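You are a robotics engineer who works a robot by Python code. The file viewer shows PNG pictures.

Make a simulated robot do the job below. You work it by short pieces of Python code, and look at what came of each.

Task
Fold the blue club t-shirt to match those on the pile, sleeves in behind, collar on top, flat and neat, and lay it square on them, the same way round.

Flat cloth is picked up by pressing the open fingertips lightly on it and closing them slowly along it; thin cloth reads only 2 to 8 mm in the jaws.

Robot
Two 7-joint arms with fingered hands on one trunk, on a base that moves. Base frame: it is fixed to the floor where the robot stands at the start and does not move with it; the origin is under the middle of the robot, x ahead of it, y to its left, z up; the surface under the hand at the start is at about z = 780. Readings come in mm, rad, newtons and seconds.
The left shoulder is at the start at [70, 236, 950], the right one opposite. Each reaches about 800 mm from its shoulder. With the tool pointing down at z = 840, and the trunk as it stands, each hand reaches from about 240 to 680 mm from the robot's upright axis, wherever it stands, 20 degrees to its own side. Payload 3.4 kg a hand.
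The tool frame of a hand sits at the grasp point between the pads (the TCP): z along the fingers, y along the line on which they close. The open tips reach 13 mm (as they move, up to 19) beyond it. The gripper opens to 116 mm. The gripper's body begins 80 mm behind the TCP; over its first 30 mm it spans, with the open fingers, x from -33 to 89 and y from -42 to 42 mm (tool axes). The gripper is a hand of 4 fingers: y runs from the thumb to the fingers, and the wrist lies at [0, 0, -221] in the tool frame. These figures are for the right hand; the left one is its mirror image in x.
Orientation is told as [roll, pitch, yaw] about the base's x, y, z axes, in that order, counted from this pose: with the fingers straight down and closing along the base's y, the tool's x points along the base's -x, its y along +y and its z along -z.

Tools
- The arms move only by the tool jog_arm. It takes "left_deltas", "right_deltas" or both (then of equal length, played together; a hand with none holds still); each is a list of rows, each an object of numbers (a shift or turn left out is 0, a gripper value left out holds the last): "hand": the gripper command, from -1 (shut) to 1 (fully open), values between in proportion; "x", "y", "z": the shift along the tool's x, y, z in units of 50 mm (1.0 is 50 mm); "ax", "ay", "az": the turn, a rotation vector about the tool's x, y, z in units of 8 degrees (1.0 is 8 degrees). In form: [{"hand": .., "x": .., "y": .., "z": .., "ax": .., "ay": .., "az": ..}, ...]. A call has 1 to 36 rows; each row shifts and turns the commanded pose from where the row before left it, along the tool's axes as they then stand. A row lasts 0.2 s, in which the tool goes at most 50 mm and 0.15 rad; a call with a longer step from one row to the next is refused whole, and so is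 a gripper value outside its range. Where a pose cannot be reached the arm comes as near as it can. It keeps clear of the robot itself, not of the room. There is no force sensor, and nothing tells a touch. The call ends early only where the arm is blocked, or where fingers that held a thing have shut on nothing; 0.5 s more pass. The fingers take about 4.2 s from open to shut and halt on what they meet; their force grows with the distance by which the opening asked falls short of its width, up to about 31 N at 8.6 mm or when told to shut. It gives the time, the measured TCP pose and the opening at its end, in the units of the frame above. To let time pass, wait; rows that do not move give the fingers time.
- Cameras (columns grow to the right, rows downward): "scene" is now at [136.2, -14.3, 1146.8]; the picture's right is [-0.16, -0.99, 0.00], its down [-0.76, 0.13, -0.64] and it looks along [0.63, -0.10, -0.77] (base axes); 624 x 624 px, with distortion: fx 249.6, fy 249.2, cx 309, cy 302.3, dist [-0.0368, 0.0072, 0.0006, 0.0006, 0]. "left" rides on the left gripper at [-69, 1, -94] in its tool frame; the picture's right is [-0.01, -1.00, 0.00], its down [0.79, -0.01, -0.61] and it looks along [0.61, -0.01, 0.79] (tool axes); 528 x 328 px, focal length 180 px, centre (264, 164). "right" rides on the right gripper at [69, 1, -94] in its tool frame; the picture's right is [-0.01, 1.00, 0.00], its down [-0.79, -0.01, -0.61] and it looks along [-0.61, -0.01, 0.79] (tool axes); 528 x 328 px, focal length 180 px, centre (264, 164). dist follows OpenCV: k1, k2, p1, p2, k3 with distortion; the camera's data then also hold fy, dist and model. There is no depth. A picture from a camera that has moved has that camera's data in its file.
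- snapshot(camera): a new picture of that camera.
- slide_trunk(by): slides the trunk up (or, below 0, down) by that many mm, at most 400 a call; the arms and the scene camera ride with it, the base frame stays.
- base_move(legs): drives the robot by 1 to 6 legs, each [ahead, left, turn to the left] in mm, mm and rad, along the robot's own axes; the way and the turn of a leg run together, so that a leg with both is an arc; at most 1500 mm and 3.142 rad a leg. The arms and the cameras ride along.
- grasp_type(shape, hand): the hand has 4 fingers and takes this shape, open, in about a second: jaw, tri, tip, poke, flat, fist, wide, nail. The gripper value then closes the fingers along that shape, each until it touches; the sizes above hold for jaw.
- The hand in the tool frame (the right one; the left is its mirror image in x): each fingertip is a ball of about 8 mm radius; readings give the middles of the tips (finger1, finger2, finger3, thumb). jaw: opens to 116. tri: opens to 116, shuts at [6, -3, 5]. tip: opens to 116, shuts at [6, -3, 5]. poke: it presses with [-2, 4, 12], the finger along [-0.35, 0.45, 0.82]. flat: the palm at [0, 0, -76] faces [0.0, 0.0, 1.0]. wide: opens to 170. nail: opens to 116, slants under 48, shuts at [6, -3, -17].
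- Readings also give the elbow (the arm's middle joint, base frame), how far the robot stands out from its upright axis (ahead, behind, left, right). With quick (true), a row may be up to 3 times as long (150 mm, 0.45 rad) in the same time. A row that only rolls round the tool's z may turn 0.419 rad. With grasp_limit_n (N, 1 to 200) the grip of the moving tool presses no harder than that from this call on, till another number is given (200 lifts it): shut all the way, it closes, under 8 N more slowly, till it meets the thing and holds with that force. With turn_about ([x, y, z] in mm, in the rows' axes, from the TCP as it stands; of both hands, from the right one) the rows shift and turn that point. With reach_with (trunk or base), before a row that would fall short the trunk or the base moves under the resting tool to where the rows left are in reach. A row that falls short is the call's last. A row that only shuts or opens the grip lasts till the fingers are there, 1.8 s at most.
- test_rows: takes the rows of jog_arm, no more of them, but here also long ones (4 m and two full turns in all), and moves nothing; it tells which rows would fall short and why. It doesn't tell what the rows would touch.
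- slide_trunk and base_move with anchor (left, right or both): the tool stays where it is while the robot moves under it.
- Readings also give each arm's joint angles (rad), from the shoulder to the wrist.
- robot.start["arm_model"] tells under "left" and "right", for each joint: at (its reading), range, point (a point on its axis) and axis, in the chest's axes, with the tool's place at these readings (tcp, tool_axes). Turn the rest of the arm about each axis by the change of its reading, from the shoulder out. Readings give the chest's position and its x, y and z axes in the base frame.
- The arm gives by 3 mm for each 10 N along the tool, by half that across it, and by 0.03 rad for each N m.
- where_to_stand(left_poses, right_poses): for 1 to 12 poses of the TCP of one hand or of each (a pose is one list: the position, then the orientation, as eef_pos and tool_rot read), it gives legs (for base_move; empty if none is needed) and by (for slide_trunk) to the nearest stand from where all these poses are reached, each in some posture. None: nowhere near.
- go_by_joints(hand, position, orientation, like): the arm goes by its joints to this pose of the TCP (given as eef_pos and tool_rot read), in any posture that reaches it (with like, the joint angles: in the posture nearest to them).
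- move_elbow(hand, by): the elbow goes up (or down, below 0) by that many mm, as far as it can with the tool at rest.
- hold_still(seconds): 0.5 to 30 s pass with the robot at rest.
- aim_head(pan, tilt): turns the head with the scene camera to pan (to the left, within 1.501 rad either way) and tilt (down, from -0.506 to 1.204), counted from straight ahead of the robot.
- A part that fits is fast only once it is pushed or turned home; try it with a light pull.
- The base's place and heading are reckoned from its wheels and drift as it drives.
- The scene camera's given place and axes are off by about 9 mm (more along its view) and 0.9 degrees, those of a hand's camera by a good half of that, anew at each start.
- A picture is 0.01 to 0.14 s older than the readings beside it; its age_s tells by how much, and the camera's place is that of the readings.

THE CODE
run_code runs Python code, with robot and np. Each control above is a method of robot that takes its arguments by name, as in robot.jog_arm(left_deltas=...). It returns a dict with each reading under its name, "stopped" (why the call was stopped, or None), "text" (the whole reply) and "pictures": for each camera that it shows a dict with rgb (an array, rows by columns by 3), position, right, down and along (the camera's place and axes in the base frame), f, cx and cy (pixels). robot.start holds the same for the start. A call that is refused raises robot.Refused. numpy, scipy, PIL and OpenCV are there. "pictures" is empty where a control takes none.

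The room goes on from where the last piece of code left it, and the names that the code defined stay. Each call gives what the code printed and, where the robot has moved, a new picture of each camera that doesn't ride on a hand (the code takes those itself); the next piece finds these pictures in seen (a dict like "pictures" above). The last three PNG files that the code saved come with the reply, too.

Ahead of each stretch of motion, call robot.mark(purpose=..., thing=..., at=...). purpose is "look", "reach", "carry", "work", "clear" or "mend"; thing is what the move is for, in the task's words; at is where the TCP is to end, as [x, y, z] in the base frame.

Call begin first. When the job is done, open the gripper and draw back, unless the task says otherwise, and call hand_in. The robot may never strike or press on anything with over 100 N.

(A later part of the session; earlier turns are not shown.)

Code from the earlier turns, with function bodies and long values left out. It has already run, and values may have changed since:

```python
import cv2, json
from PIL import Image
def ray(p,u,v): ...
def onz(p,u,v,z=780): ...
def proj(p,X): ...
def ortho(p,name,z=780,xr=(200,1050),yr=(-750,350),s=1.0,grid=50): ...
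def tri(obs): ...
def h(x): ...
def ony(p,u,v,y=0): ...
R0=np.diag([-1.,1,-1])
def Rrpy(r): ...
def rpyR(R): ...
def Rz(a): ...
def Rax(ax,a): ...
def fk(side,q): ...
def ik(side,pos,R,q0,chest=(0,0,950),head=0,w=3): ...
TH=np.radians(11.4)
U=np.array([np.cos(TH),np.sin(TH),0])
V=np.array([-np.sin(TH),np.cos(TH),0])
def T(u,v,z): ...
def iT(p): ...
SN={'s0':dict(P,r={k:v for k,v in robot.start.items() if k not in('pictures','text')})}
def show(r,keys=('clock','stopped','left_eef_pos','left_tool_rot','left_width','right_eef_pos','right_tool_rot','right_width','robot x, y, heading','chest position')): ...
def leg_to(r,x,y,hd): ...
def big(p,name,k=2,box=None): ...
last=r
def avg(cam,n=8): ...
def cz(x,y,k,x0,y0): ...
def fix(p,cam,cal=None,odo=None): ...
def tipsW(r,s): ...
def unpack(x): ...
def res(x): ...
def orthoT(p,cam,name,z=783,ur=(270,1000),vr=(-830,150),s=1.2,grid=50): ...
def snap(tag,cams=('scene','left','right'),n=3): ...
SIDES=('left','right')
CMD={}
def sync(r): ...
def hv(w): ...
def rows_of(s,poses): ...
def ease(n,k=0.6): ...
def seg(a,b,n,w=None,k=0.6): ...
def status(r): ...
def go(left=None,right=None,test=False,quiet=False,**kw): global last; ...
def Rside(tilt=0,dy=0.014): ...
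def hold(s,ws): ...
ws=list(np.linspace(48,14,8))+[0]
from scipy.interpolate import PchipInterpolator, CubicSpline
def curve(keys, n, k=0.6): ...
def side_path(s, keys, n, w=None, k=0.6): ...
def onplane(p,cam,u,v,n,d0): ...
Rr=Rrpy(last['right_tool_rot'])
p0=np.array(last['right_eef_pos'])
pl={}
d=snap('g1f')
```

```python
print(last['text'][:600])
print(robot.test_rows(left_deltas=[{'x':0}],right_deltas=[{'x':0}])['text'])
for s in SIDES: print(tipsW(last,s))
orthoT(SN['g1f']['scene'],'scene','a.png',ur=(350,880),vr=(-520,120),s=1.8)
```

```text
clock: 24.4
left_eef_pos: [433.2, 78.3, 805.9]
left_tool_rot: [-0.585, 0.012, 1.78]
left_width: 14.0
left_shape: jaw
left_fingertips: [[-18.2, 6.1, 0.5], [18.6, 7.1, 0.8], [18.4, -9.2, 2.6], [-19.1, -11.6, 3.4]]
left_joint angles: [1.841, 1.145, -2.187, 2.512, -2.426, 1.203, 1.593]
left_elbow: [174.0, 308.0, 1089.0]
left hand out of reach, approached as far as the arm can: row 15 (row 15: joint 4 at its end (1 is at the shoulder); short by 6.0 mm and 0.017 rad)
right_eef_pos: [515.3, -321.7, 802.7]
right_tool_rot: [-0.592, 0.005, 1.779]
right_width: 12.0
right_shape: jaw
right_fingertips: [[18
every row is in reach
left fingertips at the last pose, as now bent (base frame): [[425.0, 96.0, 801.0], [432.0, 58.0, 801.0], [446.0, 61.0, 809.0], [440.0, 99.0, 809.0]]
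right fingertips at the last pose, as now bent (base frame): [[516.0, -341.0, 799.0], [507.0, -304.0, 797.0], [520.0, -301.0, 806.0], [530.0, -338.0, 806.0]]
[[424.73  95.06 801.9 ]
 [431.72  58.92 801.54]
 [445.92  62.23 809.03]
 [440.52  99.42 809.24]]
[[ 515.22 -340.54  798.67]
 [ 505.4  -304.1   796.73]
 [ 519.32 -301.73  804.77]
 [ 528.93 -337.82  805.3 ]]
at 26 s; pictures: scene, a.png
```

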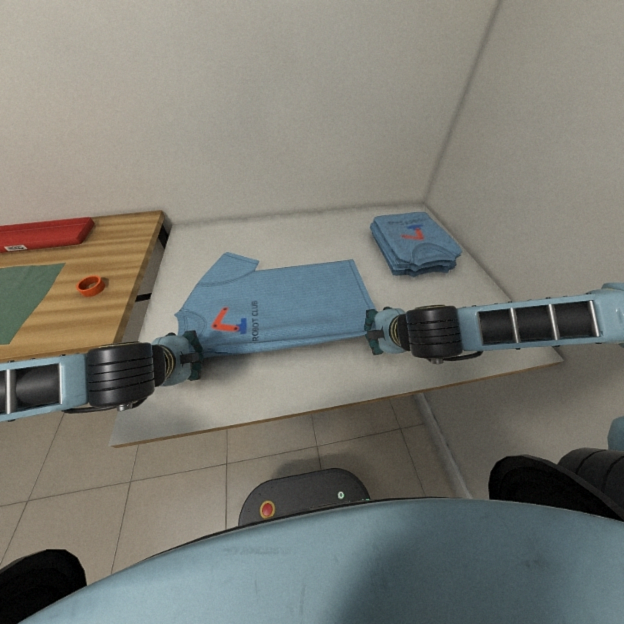

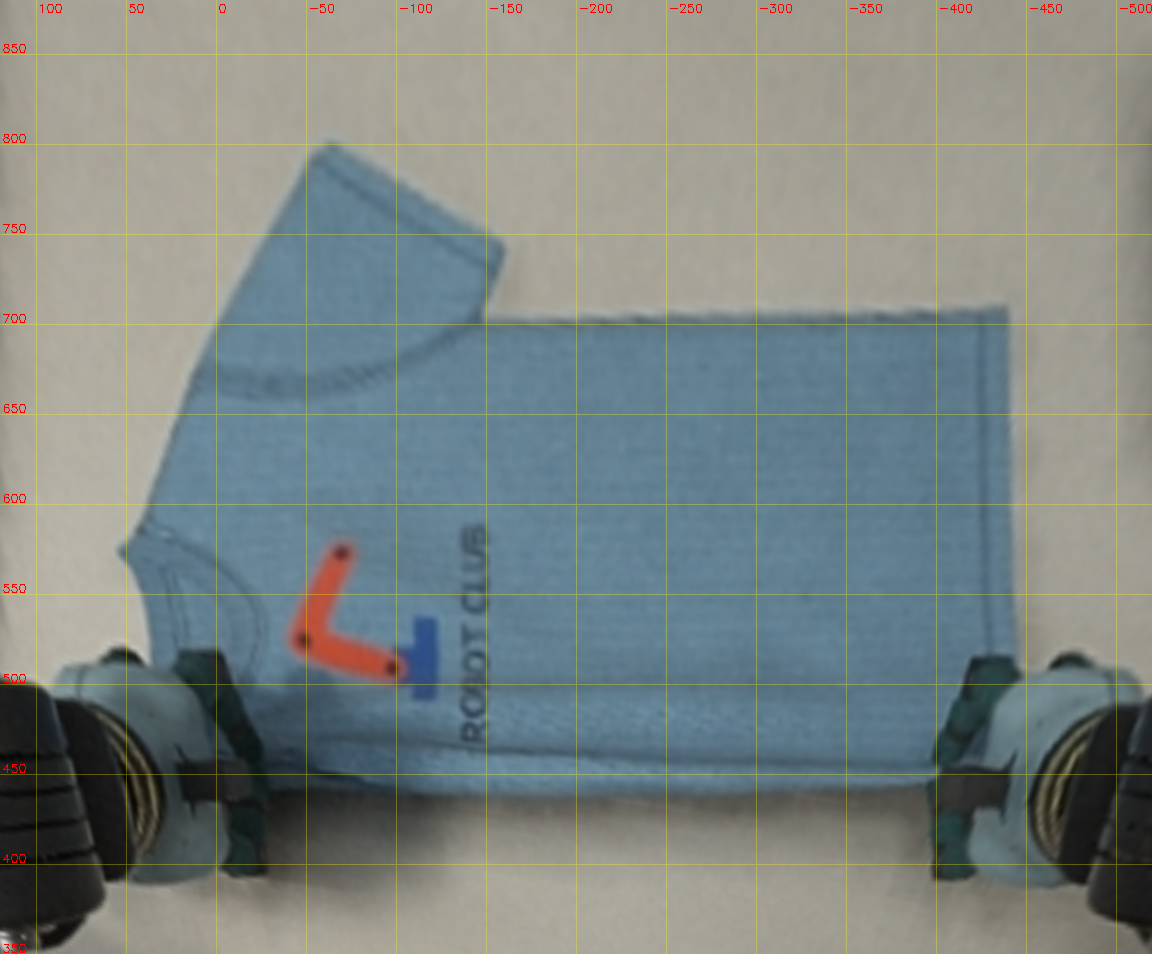

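```python
sync(last)
def reach_ok(**pl):
    a={s+'_deltas':rows_of(s,p) for s,p in pl.items() if p}
    t=robot.test_rows(**a)['text']; ok=t.startswith('every row is in reach')
    if not ok: print(t)
    return ok
pl={}
for s in SIDES:
    u,v,z=iT(CMD[s][0])
    a=seg(CMD[s],(T(u,v,z+3),Rside(31)),5,w=30,k=0)
    b=side_path(s,[(u,v,z+3,31),(u-16,v,z+16,20),(u-22,v,z+42,12),(u+10,v,872,6),(u+75,v,880,0)],11,k=0.4)
    b=[(p,R,30 if i<2 else 52) for i,(p,R,w) in enumerate(b)]
    pl[s]=a+b
if reach_ok(**pl):
    robot.mark(purpose='clear',thing='blue club t-shirt, near fold',at=pl['right'][-1][0].round().tolist())
    r=go(**pl)
    d=snap('g1g'); big(d['left'],'a.png',2);big(d['right'],'b.png',2); orthoT(d['scene'],'scene','c.png',ur=(350,880),vr=(-520,120),s=1.8)
```

```text
t 30.4 stopped None
left uvz [515.46  -9.16 879.8 ] err [ 0.33 -0.29 -0.2 ] rot err [ 0.19 -0.08 -0.1 ] w 51.2
   tips [[-19.2, 33.8, 4.5], [19.2, 33.9, 5.7], [18.1, -34.1, 4.9], [-19.3, -34.1, 5.2]] tip z [867.29 865.97 866.91 866.73] q [1.925, 0.798, -1.918, 1.737, -1.347, 1.445, 0.895]
right uvz [ 516.39 -416.89  880.4 ] err [-0.16  0.31  0.4 ] rot err [-0.06 -0.25  0.19] w 51.5
   tips [[19.2, 33.9, 4.4], [-18.9, 34.0, 5.2], [-19.3, -33.7, 5.6], [18.7, -34.2, 3.5]] tip z [867.9  867.03 866.9  869.07] q [1.918, 0.829, -1.908, 1.738, -1.361, 1.457, 0.841]
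chest [  30.68 -207.56 1070.  ] [69.1, -198.1, 0.201]
at 30 s; pictures: scene, a.png, b.png, c.png
```

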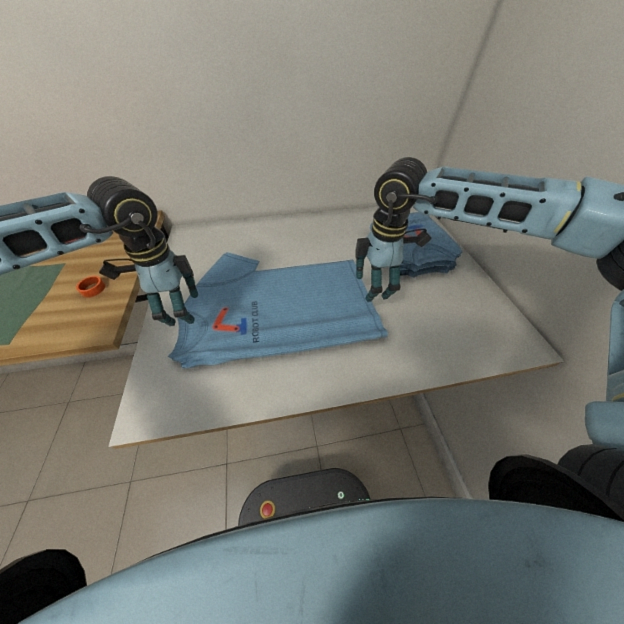

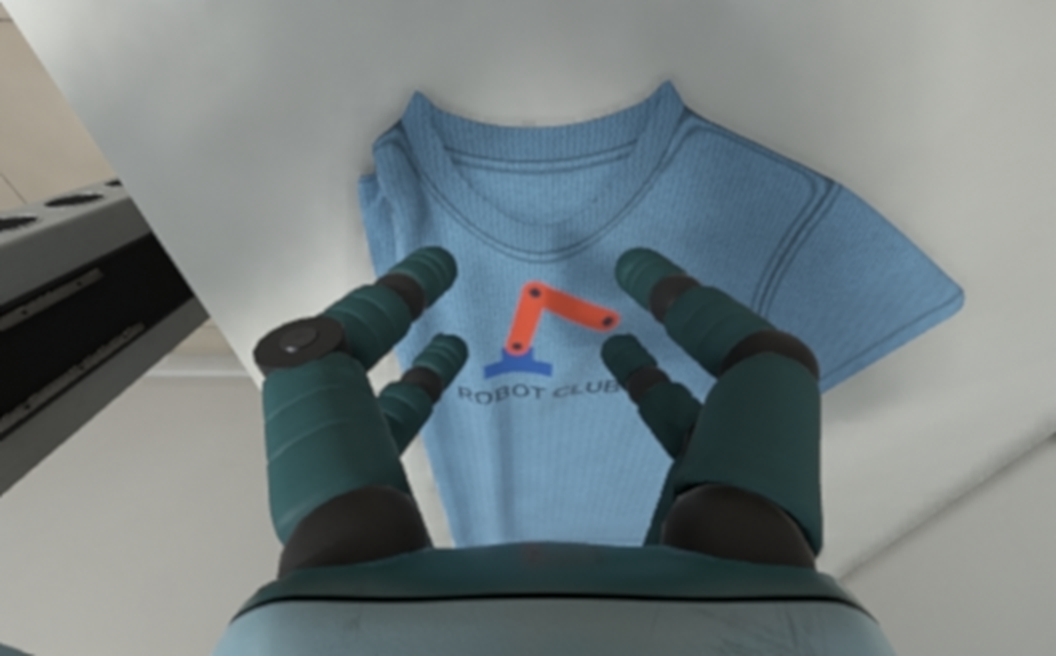

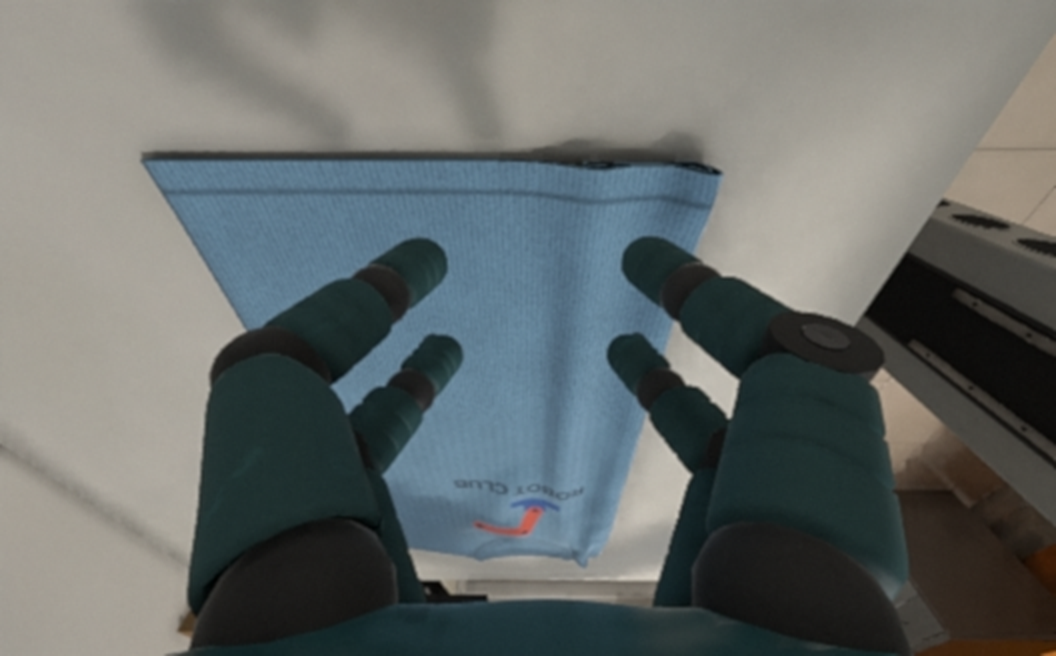

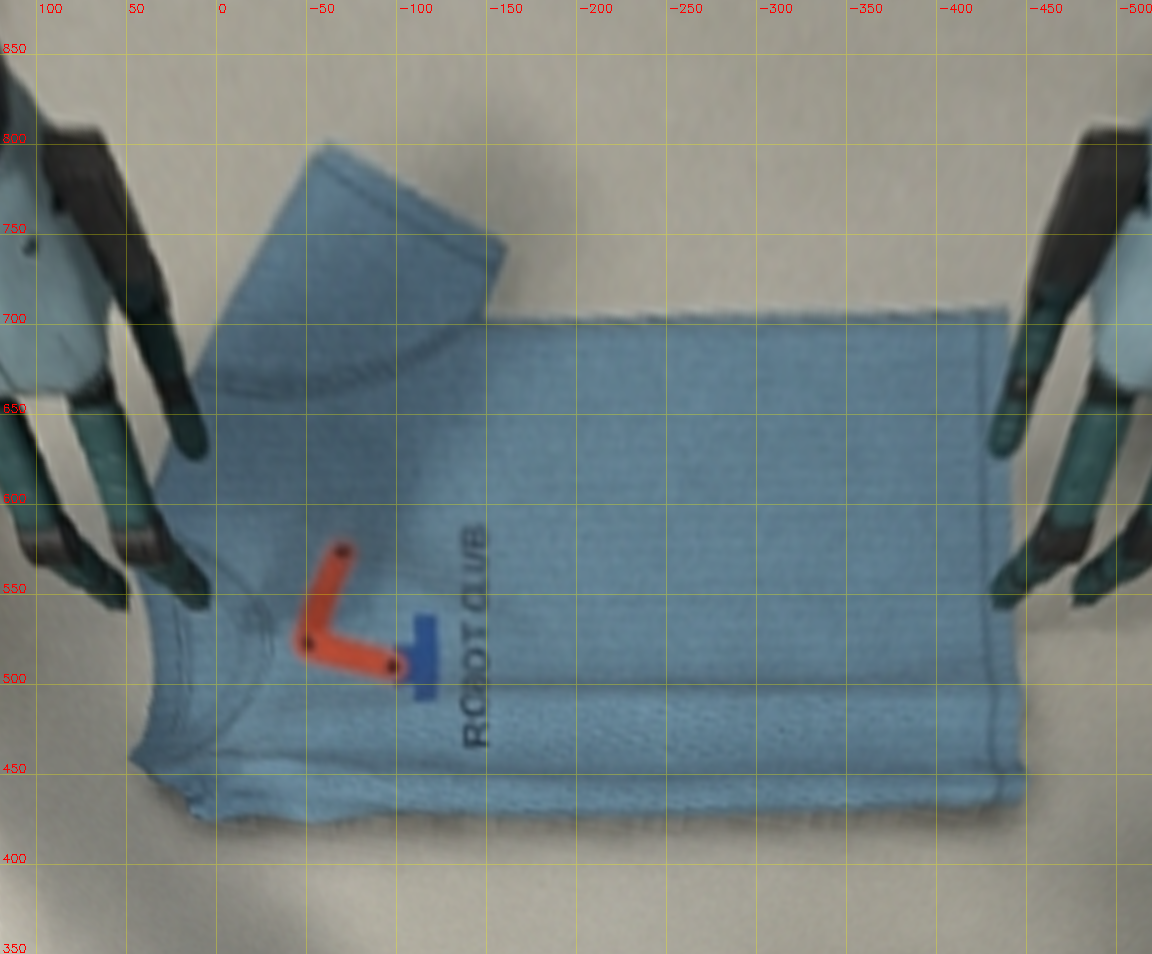

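```python
big(SN['g1g']['left'],'a.png',6,(160,25,360,180)); big(SN['g1g']['right'],'b.png',7,(230,50,390,140))
orthoT(SN['g1g']['left'],'left','c.png',z=784,ur=(400,820),vr=(-180,80),s=2.5,grid=20)
for nm,cam,uv,z in(('hem far','right',(141,158),783),('hem near','right',(722,174),790),('collar far','left',(668,81),783),('collar near','left',(417,91),790),('sh far','left',(836,182),783),('sleeve','left',(965,296),783),('fold sh','left',(358,180),788)):
    print(nm,iT(onz(fix(SN['g1g'][cam],cam),h(uv[0]),h(uv[1]),z)))
for su in (110,130):
    for side,v in (('left',-11),('right',-414)):
        q=np.array(last[side+'_joint angles'])
        for u,z,t in [(626,795,0),(480,900,0),(440,965,0),(620,800,-30),(640,830,-22)]:
            q,e,er=ik(side,T(u,v,z),Rside(t),q,T(su,-207,1070),TH)
            print(su,side,(u,z,t),q,round(e,1),round(er,3))
```

```text
hem far [ 709.81 -440.62  783.  ]
hem near [ 427.53 -439.8   790.  ]
collar far [575.52  54.76 783.  ]
collar near [463.54  49.67 790.  ]
sh far [675.15  12.57 783.  ]
sleeve [797.41 -56.51 783.  ]
fold sh [426.35  10.9  788.  ]
110 left (626, 795, 0) [ 1.74  0.69 -1.98  1.55 -1.42  1.28  0.83] 0.0 0.0
110 left (480, 900, 0) [ 2.02  1.04 -1.88  2.22 -1.34  1.51  1.15] 0.0 0.0
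110 left (440, 965, 0) [ 2.17  1.1  -1.76  2.3  -1.14  1.65  1.21] 0.0 0.0
110 left (620, 800, -30) [ 1.54  0.3  -1.86  0.73 -1.15  1.83  0.43] 0.0 0.0
110 left (640, 830, -22) [ 1.63  0.37 -1.85  0.87 -1.19  1.75  0.49] 0.0 0.0
110 right (626, 795, 0) [ 1.74  0.72 -1.97  1.55 -1.43  1.29  0.78] 0.0 0.0
110 right (480, 900, 0) [ 2.01  1.09 -1.86  2.23 -1.35  1.53  1.09] 0.0 0.0
110 right (440, 965, 0) [ 2.15  1.14 -1.75  2.3  -1.15  1.68  1.15] 0.0 0.0
110 right (620, 800, -30) [ 1.53  0.32 -1.85  0.74 -1.17  1.83  0.39] 0.0 0.0
110 right (640, 830, -22) [ 1.62  0.39 -1.84  0.88 -1.2   1.76  0.45] 0.0 0.0
130 left (626, 795, 0) [ 1.76  0.74 -1.99  1.65 -1.45  1.28  0.88] 0.0 0.0
130 left (480, 900, 0) [ 2.04  1.08 -1.88  2.3  -1.33  1.52  1.19] 0.0 0.0
130 left (440, 965, 0) [ 2.19  1.13 -1.75  2.37 -1.11  1.65  1.25] 0.0 0.0
130 left (620, 800, -30) [ 1.57  0.4  -1.88  0.94 -1.13  1.78  0.53] 0.0 0.0
130 left (640, 830, -22) [ 1.65  0.46 -1.86  1.05 -1.18  1.72  0.58] 0.0 0.0
130 right (626, 795, 0) [ 1.75  0.77 -1.98  1.66 -1.46  1.28  0.83] 0.0 0.0
130 right (480, 900, 0) [ 2.02  1.13 -1.86  2.3  -1.35  1.54  1.13] 0.0 0.0
130 right (440, 965, 0) [ 2.18  1.18 -1.74  2.38 -1.13  1.68  1.19] 0.0 0.0
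130 right (620, 800, -30) [ 1.56  0.43 -1.87  0.95 -1.15  1.79  0.48] 0.0 0.0
130 right (640, 830, -22) [ 1.65  0.49 -1.85  1.06 -1.19  1.73  0.53] 0.0 0.0
at 30 s; pictures: a.png, b.png, c.png
```

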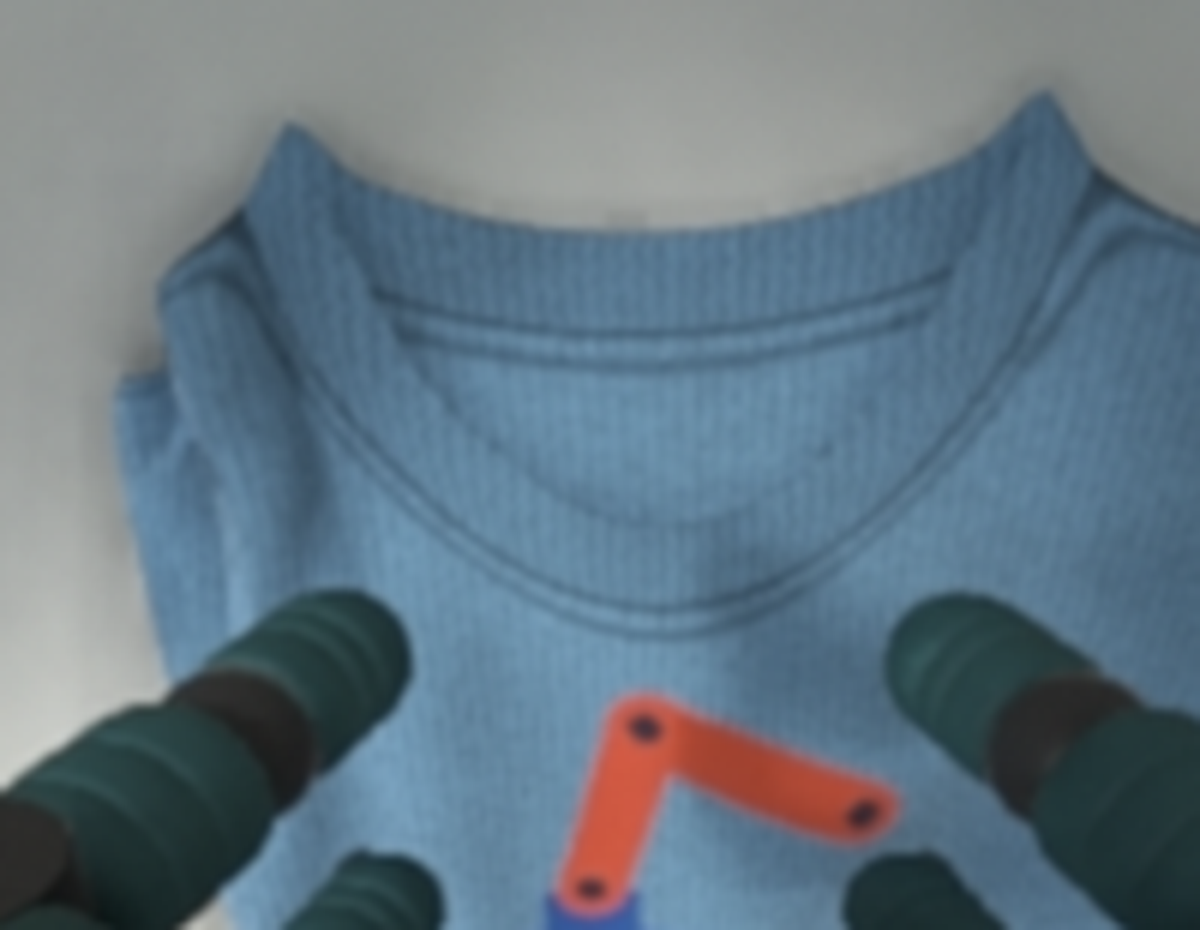

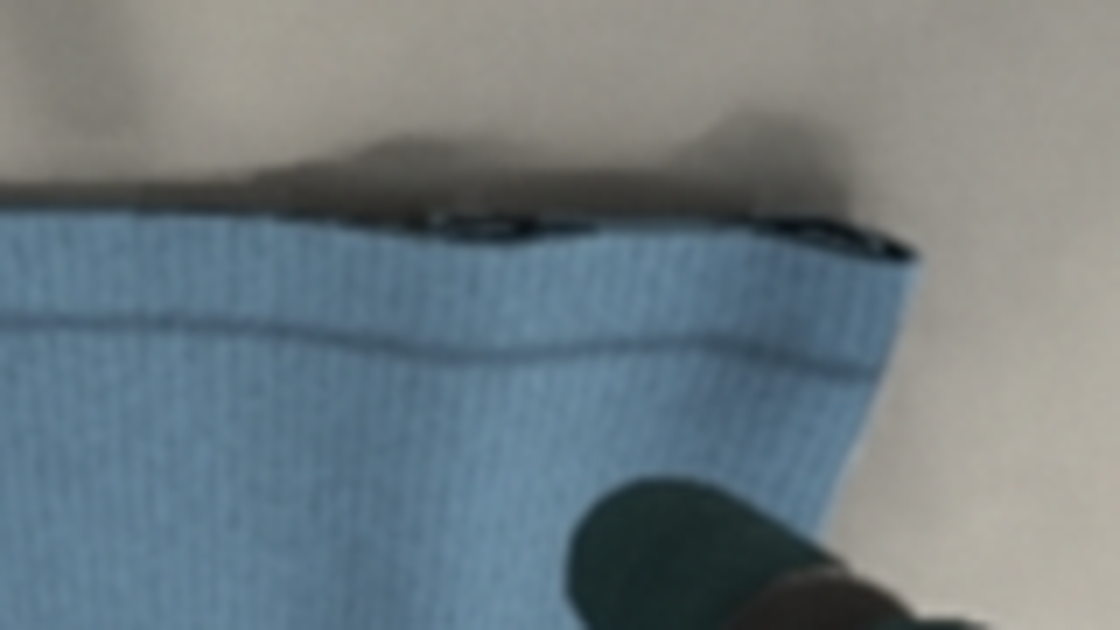

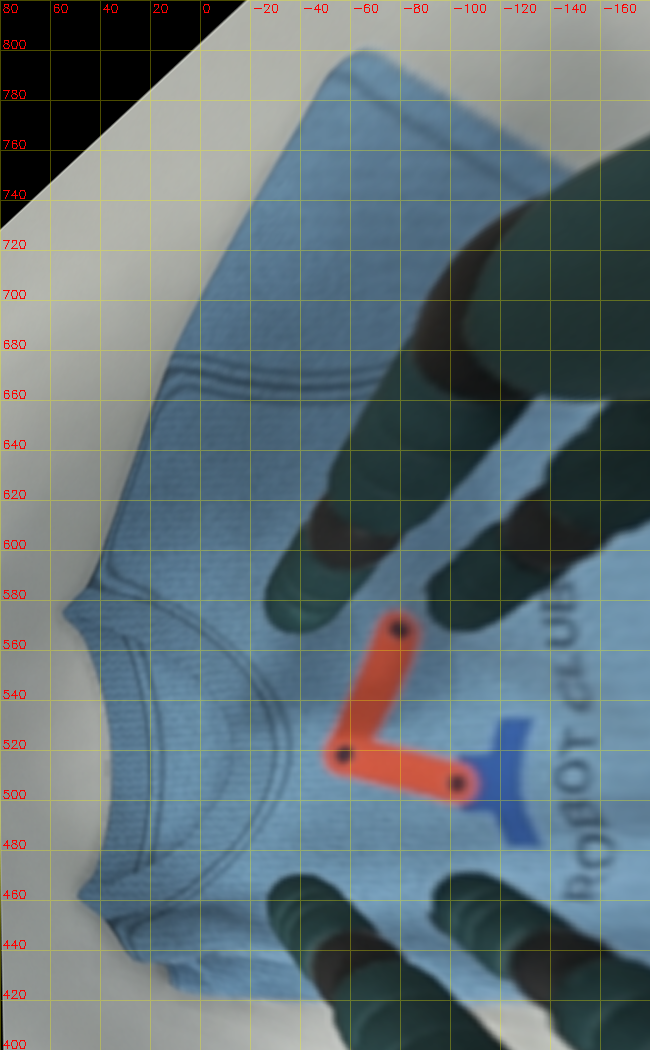

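```python
G2={'left':(620,-8),'right':(631,-411)}
robot.mark(purpose='reach',thing='blue club t-shirt, far fold line at shoulder and hem',at=T(*G2['right'],794).round().tolist())
r=robot.base_move(legs=[[95,0,0]]); last=r; sync(r); status(r)
def Rside(tilt=0,dy=0.024): return Rax(V,-np.radians(tilt))@Rz(TH+dy+np.pi/2)@R0
pl={s:seg(CMD[s],(T(*G2[s],815),Rside()),4) for s in SIDES}
if reach_ok(**pl): r=go(**pl)
d=snap('g2a')
def mark_tips(im,r,s,ur,vr,sc):
    for t in iT(tipsW(r,s)): cv2.circle(im,(int((vr[1]-t[1])*sc),int((ur[1]-t[0])*sc)),int(8*sc),(255,0,255),1)
    return im
for s,ur,vr,nm in(('left',(480,760),(-120,80),'a.png'),('right',(480,760),(-480,-280),'b.png')):
    Image.fromarray(mark_tips(orthoT(d[s],s,None,z=782.5,ur=ur,vr=vr,s=3,grid=20),last,s,ur,vr,3)).save(nm)
orthoT(d['scene'],'scene','c.png',ur=(270,1000),vr=(-830,150),s=1.2);
```

```text
t 32.2 stopped None
left uvz [609.95  -8.53 880.2 ] err [0. 0. 0.] rot err [0. 0. 0.] w 51.2
   tips [[-19.2, 33.8, 4.5], [19.2, 33.9, 5.7], [18.1, -34.1, 4.9], [-19.3, -34.1, 5.2]] tip z [867.68 866.32 867.33 867.18] q [1.925, 0.798, -1.918, 1.737, -1.347, 1.445, 0.895]
right uvz [ 611.19 -416.73  880.8 ] err [0. 0. 0.] rot err [0. 0. 0.] w 51.5
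   tips [[19.2, 33.9, 4.4], [-18.9, 34.0, 5.2], [-19.3, -33.7, 5.6], [18.7, -34.2, 3.5]] tip z [868.27 867.39 867.33 869.51] q [1.918, 0.829, -1.908, 1.738, -1.361, 1.457, 0.84]
chest [ 125.23 -207.14 1070.  ] [165.9, -179.9, 0.199]
t 33.5 stopped None
left uvz [620.38  -7.88 814.9 ] err [ 0.38  0.12 -0.1 ] rot err [ 0.12  0.26 -0.04] w 51.2
   tips [[-19.2, 33.8, 4.5], [19.2, 33.9, 5.7], [18.1, -34.1, 4.9], [-19.3, -34.1, 5.2]] tip z [802.59 801.28 801.81 801.62] q [1.798, 0.761, -1.962, 1.682, -1.431, 1.326, 0.894]
right uvz [ 631.3  -411.09  814.2 ] err [ 0.3  -0.09 -0.8 ] rot err [-0.26  0.12  0.13] w 51.5
   tips [[19.2, 33.9, 4.4], [-18.9, 34.0, 5.2], [-19.3, -33.7, 5.6], [18.7, -34.2, 3.5]] tip z [801.98 801.03 800.42 802.67] q [1.777, 0.752, -1.943, 1.628, -1.433, 1.337, 0.806]
chest [ 126.05 -207.1  1070.  ] [166.0, -179.9, 0.199]
at 34 s; pictures: scene, a.png, b.png, c.png
```

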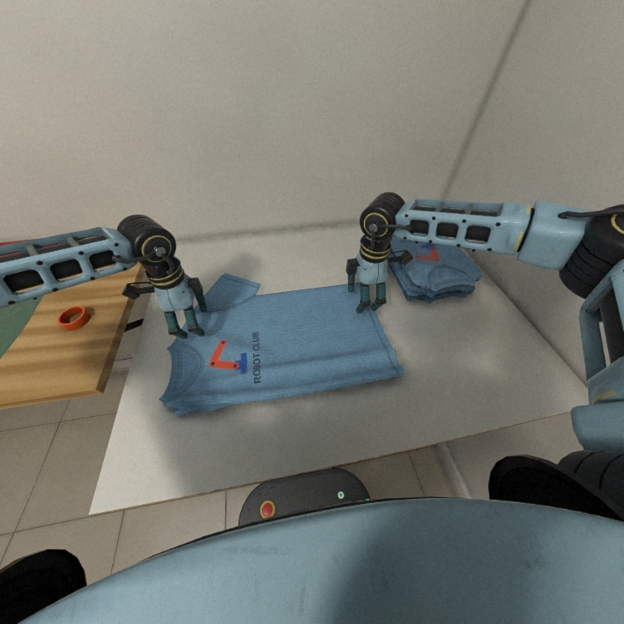

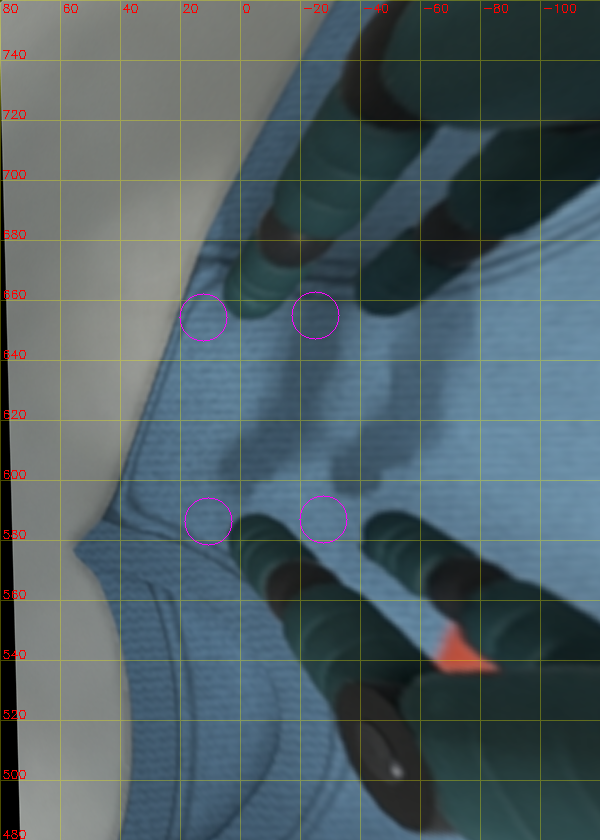

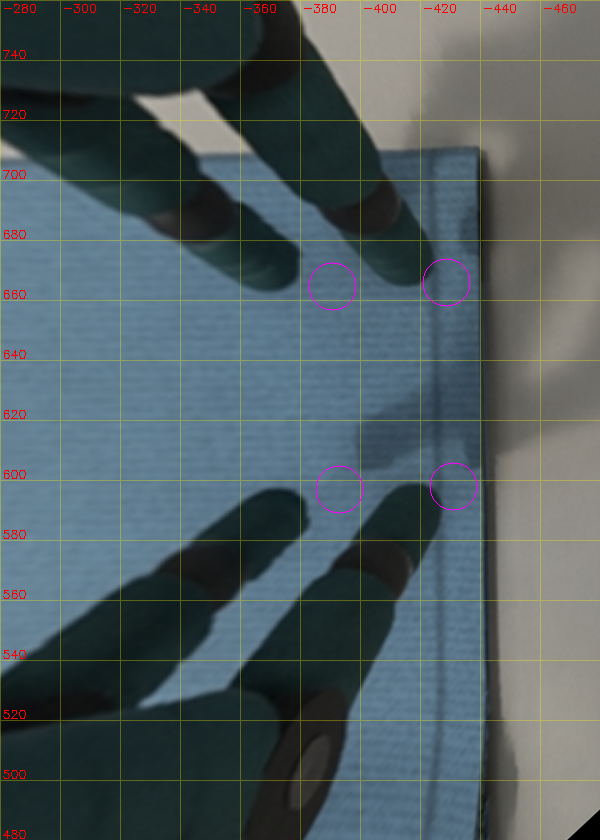

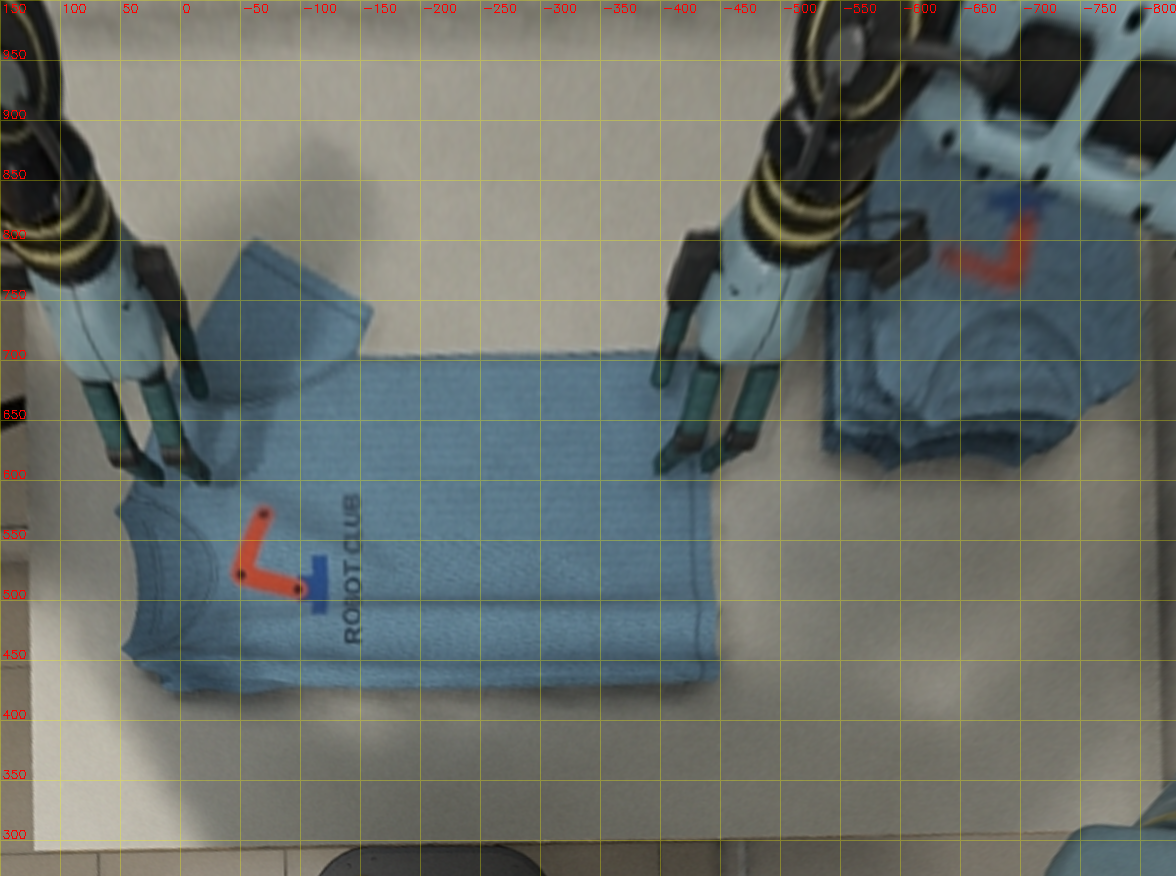

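```python
G2={'left':(622,-9),'right':(631.5,-411)}
pl={s:seg(CMD[s],(T(*G2[s],791.8),Rside()),4) for s in SIDES}
r=go(**pl)
ws=list(np.linspace(48,14,8))+[0]
r=go(**{s:hold(s,ws) for s in SIDES})
d=snap('g2b'); big(d['left'],'a.png',3,(100,20,430,260));big(d['right'],'b.png',3,(100,20,430,260)); big(d['scene'],'c.png',4,(130,240,430,440))
```

```text
t 34.9 stopped None
left uvz [621.95  -9.21 794.7 ] err [-0.05 -0.21  2.9 ] rot err [ 0.14 -0.09 -0.1 ] w 51.5
   tips [[-19.2, 33.8, 4.5], [19.2, 33.9, 5.7], [18.1, -34.1, 4.9], [-19.3, -34.1, 5.2]] tip z [782.17 780.89 781.83 781.61] q [1.754, 0.744, -1.972, 1.656, -1.459, 1.285, 0.892]
right uvz [ 631.99 -410.72  794.9 ] err [0.49 0.28 3.1 ] rot err [-0.11 -0.03  0.13] w 51.8
   tips [[18.0, 33.6, 3.8], [-18.9, 34.0, 5.2], [-19.3, -33.7, 5.6], [18.7, -34.2, 3.5]] tip z [783.14 781.66 781.26 783.44] q [1.737, 0.738, -1.955, 1.607, -1.457, 1.297, 0.805]
chest [ 123.93 -206.98 1070.3 ] [166.0, -179.9, 0.199]
t 39.8 stopped None
left uvz [622.24  -9.27 793.3 ] err [ 0.24 -0.27  1.5 ] rot err [ 0.03 -0.11 -0.1 ] w 12.8
   tips [[-18.5, 7.4, 0.9], [19.0, 8.2, 1.6], [19.5, -8.6, 2.1], [-18.2, -10.0, 1.4]] tip z [784.39 783.68 783.22 783.92] q [1.752, 0.745, -1.974, 1.66, -1.461, 1.281, 0.894]
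right uvz [ 632.3  -410.68  793.6 ] err [0.8  0.32 1.8 ] rot err [-0.2  -0.16  0.13] w 11.5
   tips [[18.7, 6.7, 2.7], [-18.6, 8.0, 2.7], [-19.4, -8.3, 2.1], [19.5, -8.7, 4.0]] tip z [782.96 782.81 783.44 781.7 ] q [1.735, 0.738, -1.955, 1.611, -1.461, 1.295, 0.806]
chest [ 124.84 -207.06 1070.  ] [166.0, -179.9, 0.199]
at 41 s; pictures: scene, a.png, b.png, c.png
```

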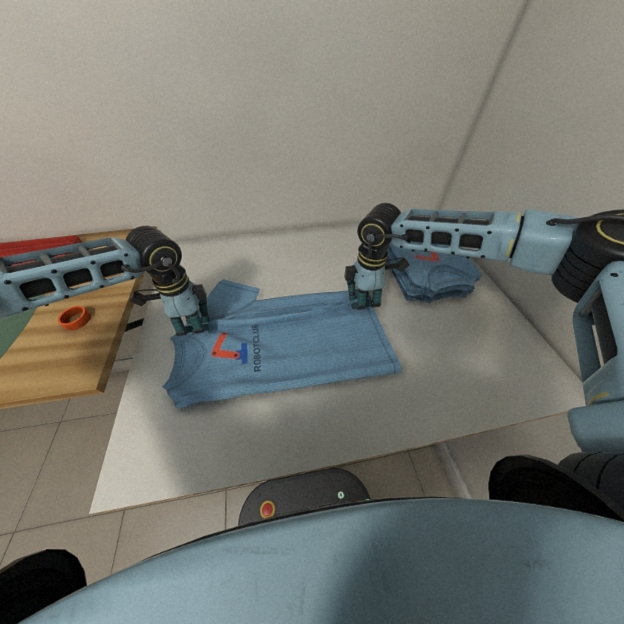

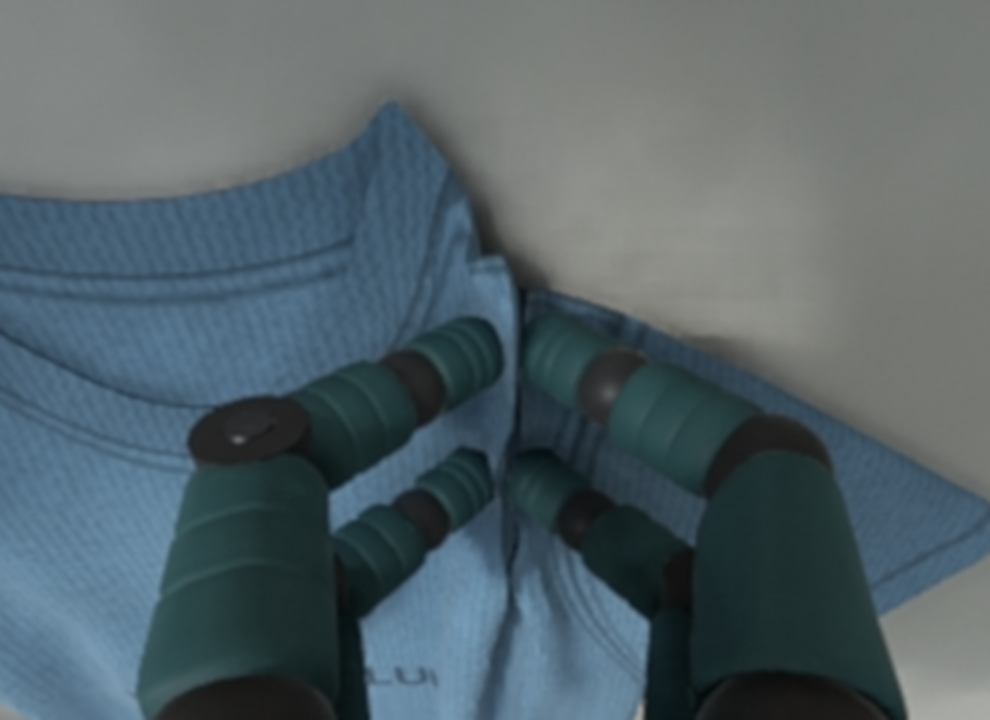

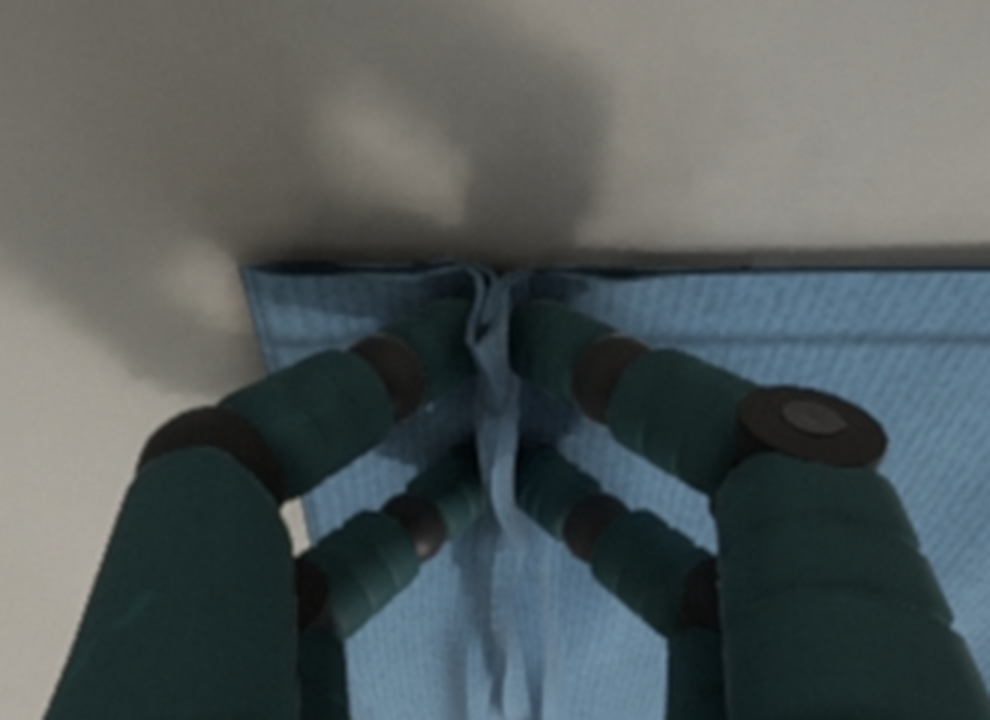

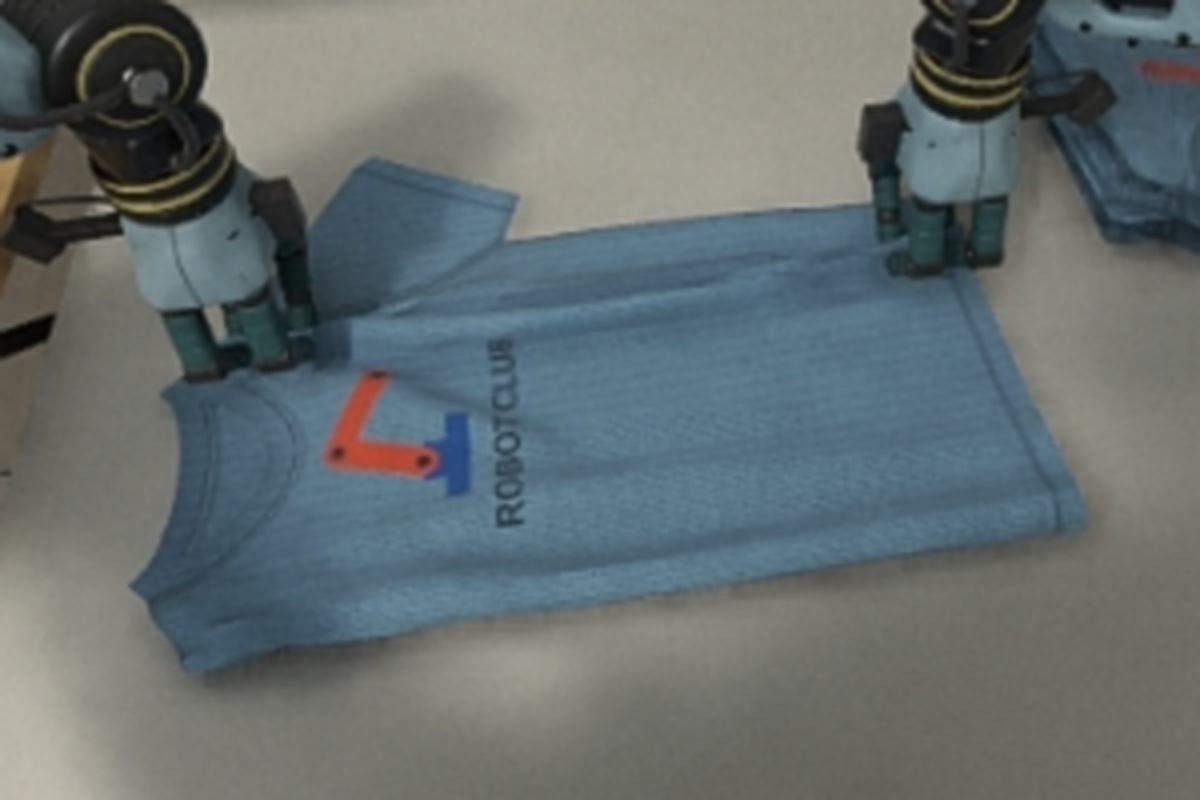

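```python
q=fix(SN['g2b']['scene'],'scene')
for uv in((190,672),(430,625),(700,585),(1088,527)): print(iT(onz(q,*cz(*uv,4,130,240),787)))
pl={}
for s,sg in(('left',1),('right',-1)):
    u,v,z=iT(CMD[s][0])
    pl[s]=side_path(s,[(u,v,z,0),(u-14,v+sg*1,848,0),(u-55,v+sg*1.5,916,0),(u-112,v+sg*2,960,0),(u-168,v+sg*2,975,0)],14)
if reach_ok(**pl):
    robot.mark(purpose='work',thing='blue club t-shirt: fold the far side and sleeve in behind',at=T(635,-411,802).round().tolist())
    r=go(**pl)
    d=snap('g2c'); big(d['left'],'a.png',3,(100,0,430,290));big(d['right'],'b.png',3,(100,20,430,310)); big(d['scene'],'c.png',3.3,(90,200,450,440))
```

```text
[434.67   8.47 787.  ]
[ 440.51 -104.81  787.  ]
[ 440.19 -238.25  787.  ]
[ 438.44 -443.57  787.  ]
t 45.4 stopped None
left uvz [454.35  -7.15 974.9 ] err [ 0.35 -0.15 -0.1 ] rot err [ 0.15 -0.14 -0.1 ] w 12.8
   tips [[-18.5, 7.4, 0.9], [19.0, 8.2, 1.6], [19.5, -8.6, 2.1], [-18.2, -10.0, 1.4]] tip z [966.01 965.24 964.79 965.57] q [2.192, 1.108, -1.744, 2.293, -1.117, 1.677, 1.208]
right uvz [ 464.64 -412.99  974.7 ] err [ 1.14  0.01 -0.3 ] rot err [-0.2  -0.16  0.13] w 11.5
   tips [[18.7, 6.7, 2.7], [-18.6, 8.0, 2.7], [-19.4, -8.3, 2.1], [19.5, -8.7, 4.0]] tip z [964.06 963.91 964.54 962.8 ] q [2.197, 1.11, -1.768, 2.26, -1.131, 1.681, 1.121]
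chest [ 124.42 -207.08 1070.  ] [166.0, -179.9, 0.199]
at 47 s; pictures: scene, a.png, b.png, c.png
```

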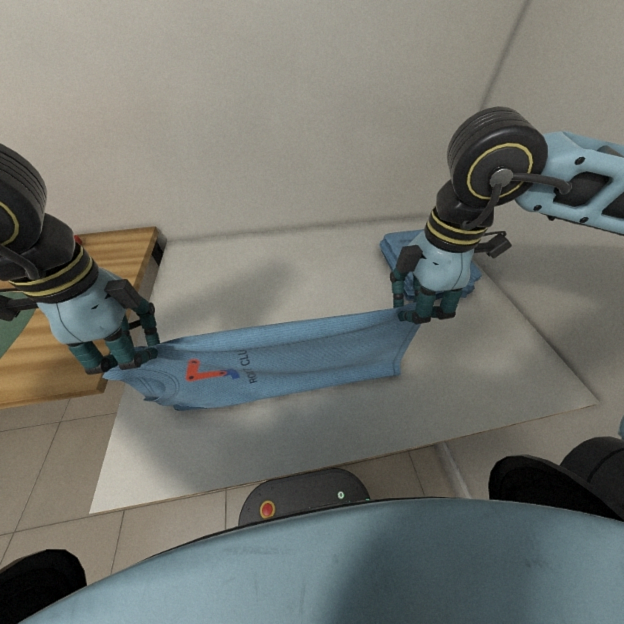

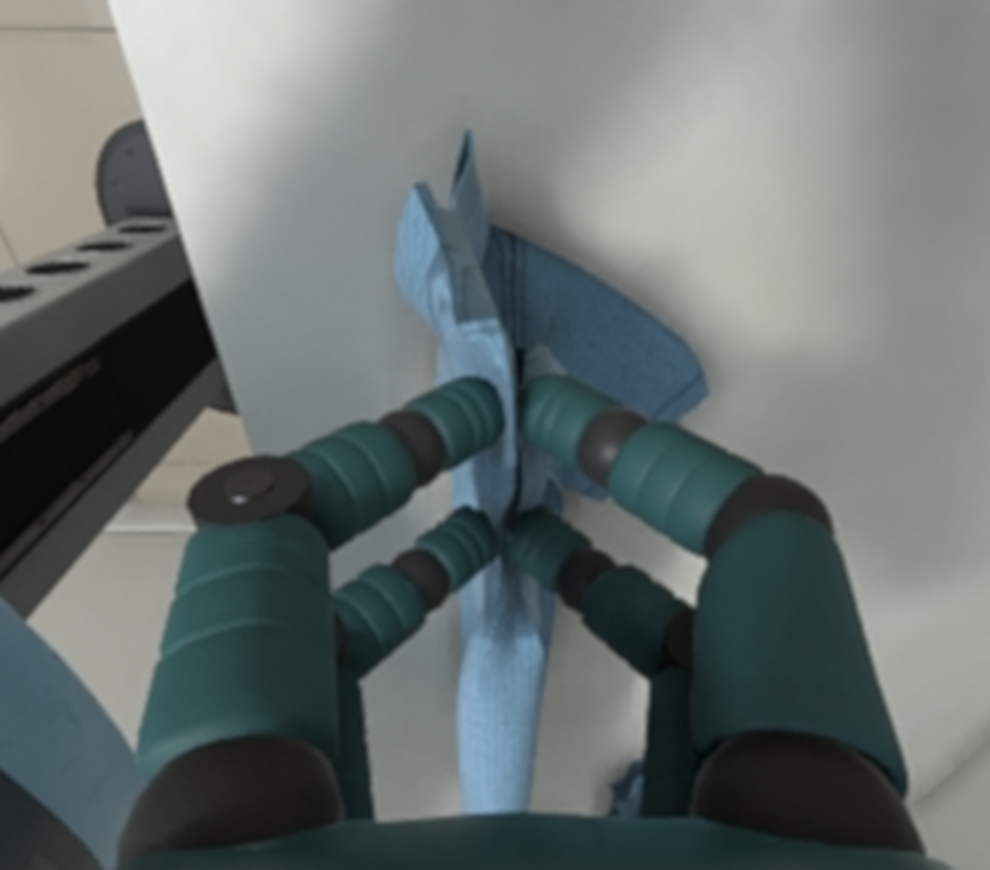

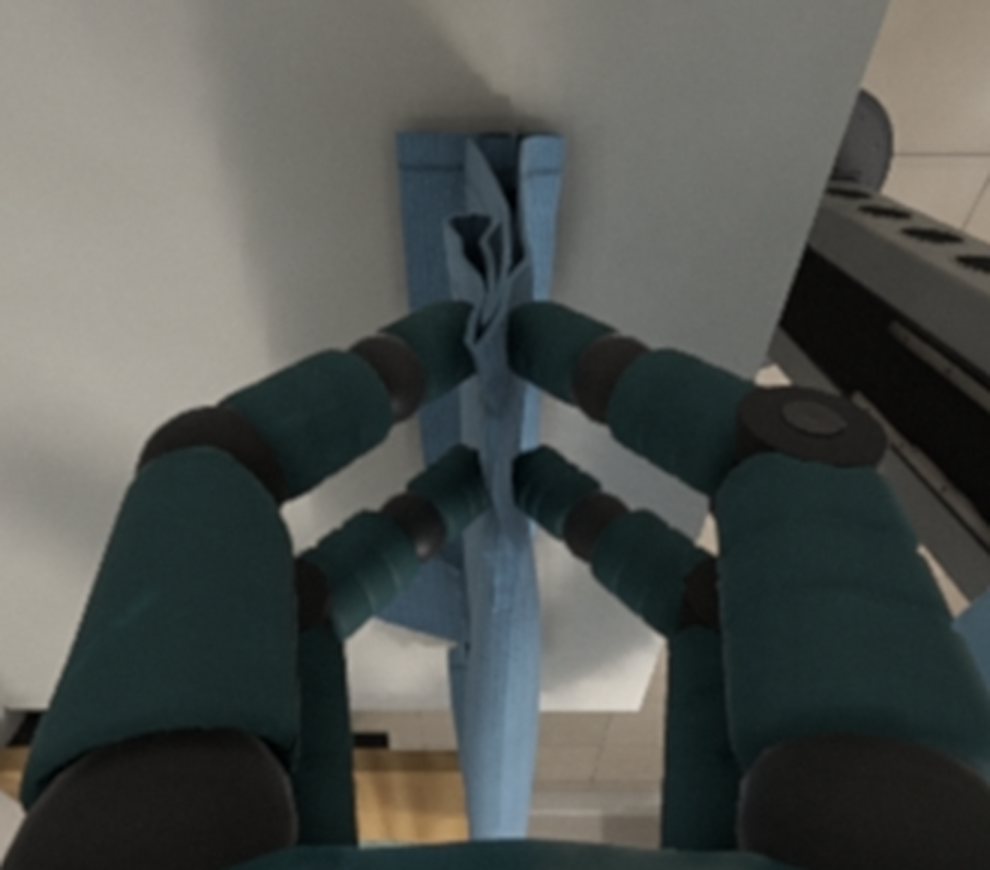

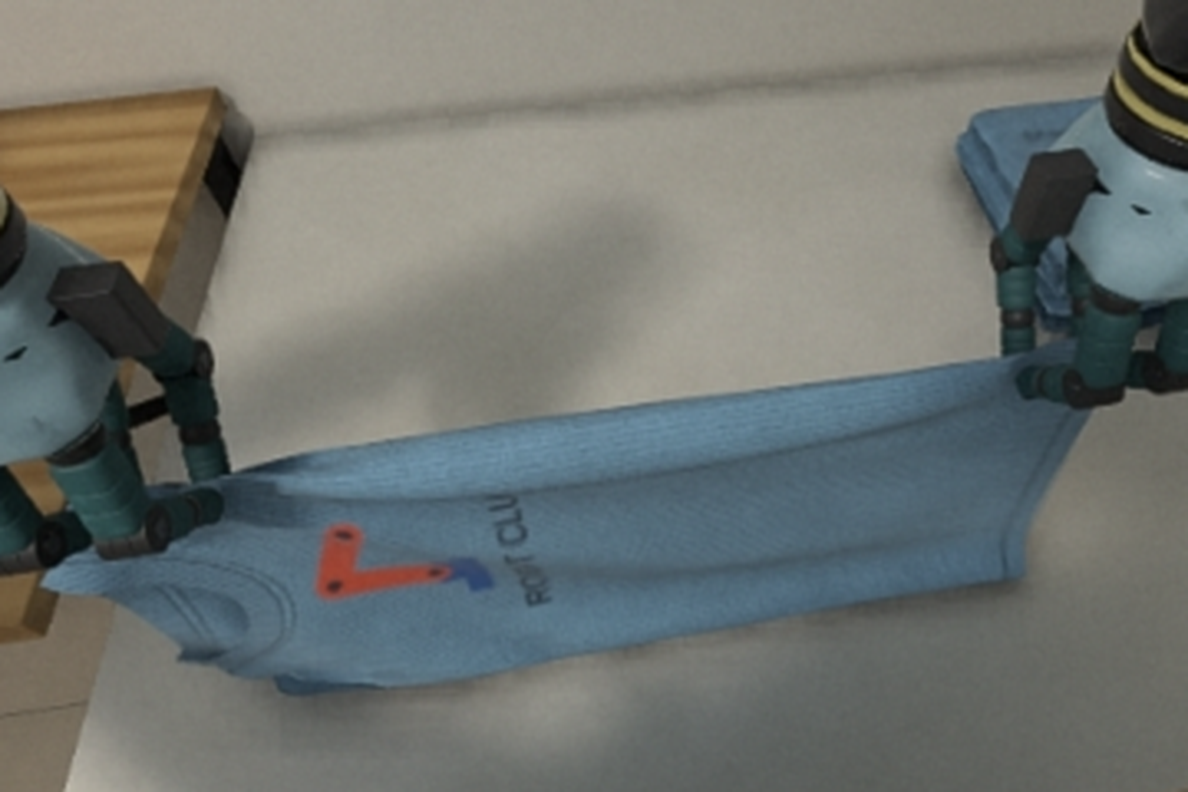

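```python
d=SN['g2c']
for nm,cam,uv,z in(('flap hem corner','right',cz(397,132,3,100,20),784),('fold hem','right',cz(565,135,3,100,20),795),('sleeve tip','left',cz(708,392,3,100,0),783),('sleeve seam','left',cz(515,235,3,100,0),783),('sleeve low','left',cz(607,497,3,100,0),783)):
    print(nm,iT(onz(fix(d[cam],cam),*uv,z)))
print('before: flap hem corner',iT(onz(fix(SN['g1g']['right'],'right'),*cz(432,222,7,230,50),786)))
big(d['left'],'a.png',9,(230,90,350,220)); big(d['right'],'b.png',9,(200,170,320,290))
```

```text
flap hem corner [ 512.74 -438.22  784.  ]
fold hem [ 436.37 -440.48  795.  ]
sleeve tip [583.23 -80.19 783.  ]
sleeve seam [463.27   3.45 783.  ]
sleeve low [ 535.36 -161.68  783.  ]
before: flap hem corner [ 493.79 -442.64  786.  ]
at 47 s; pictures: a.png, b.png
```

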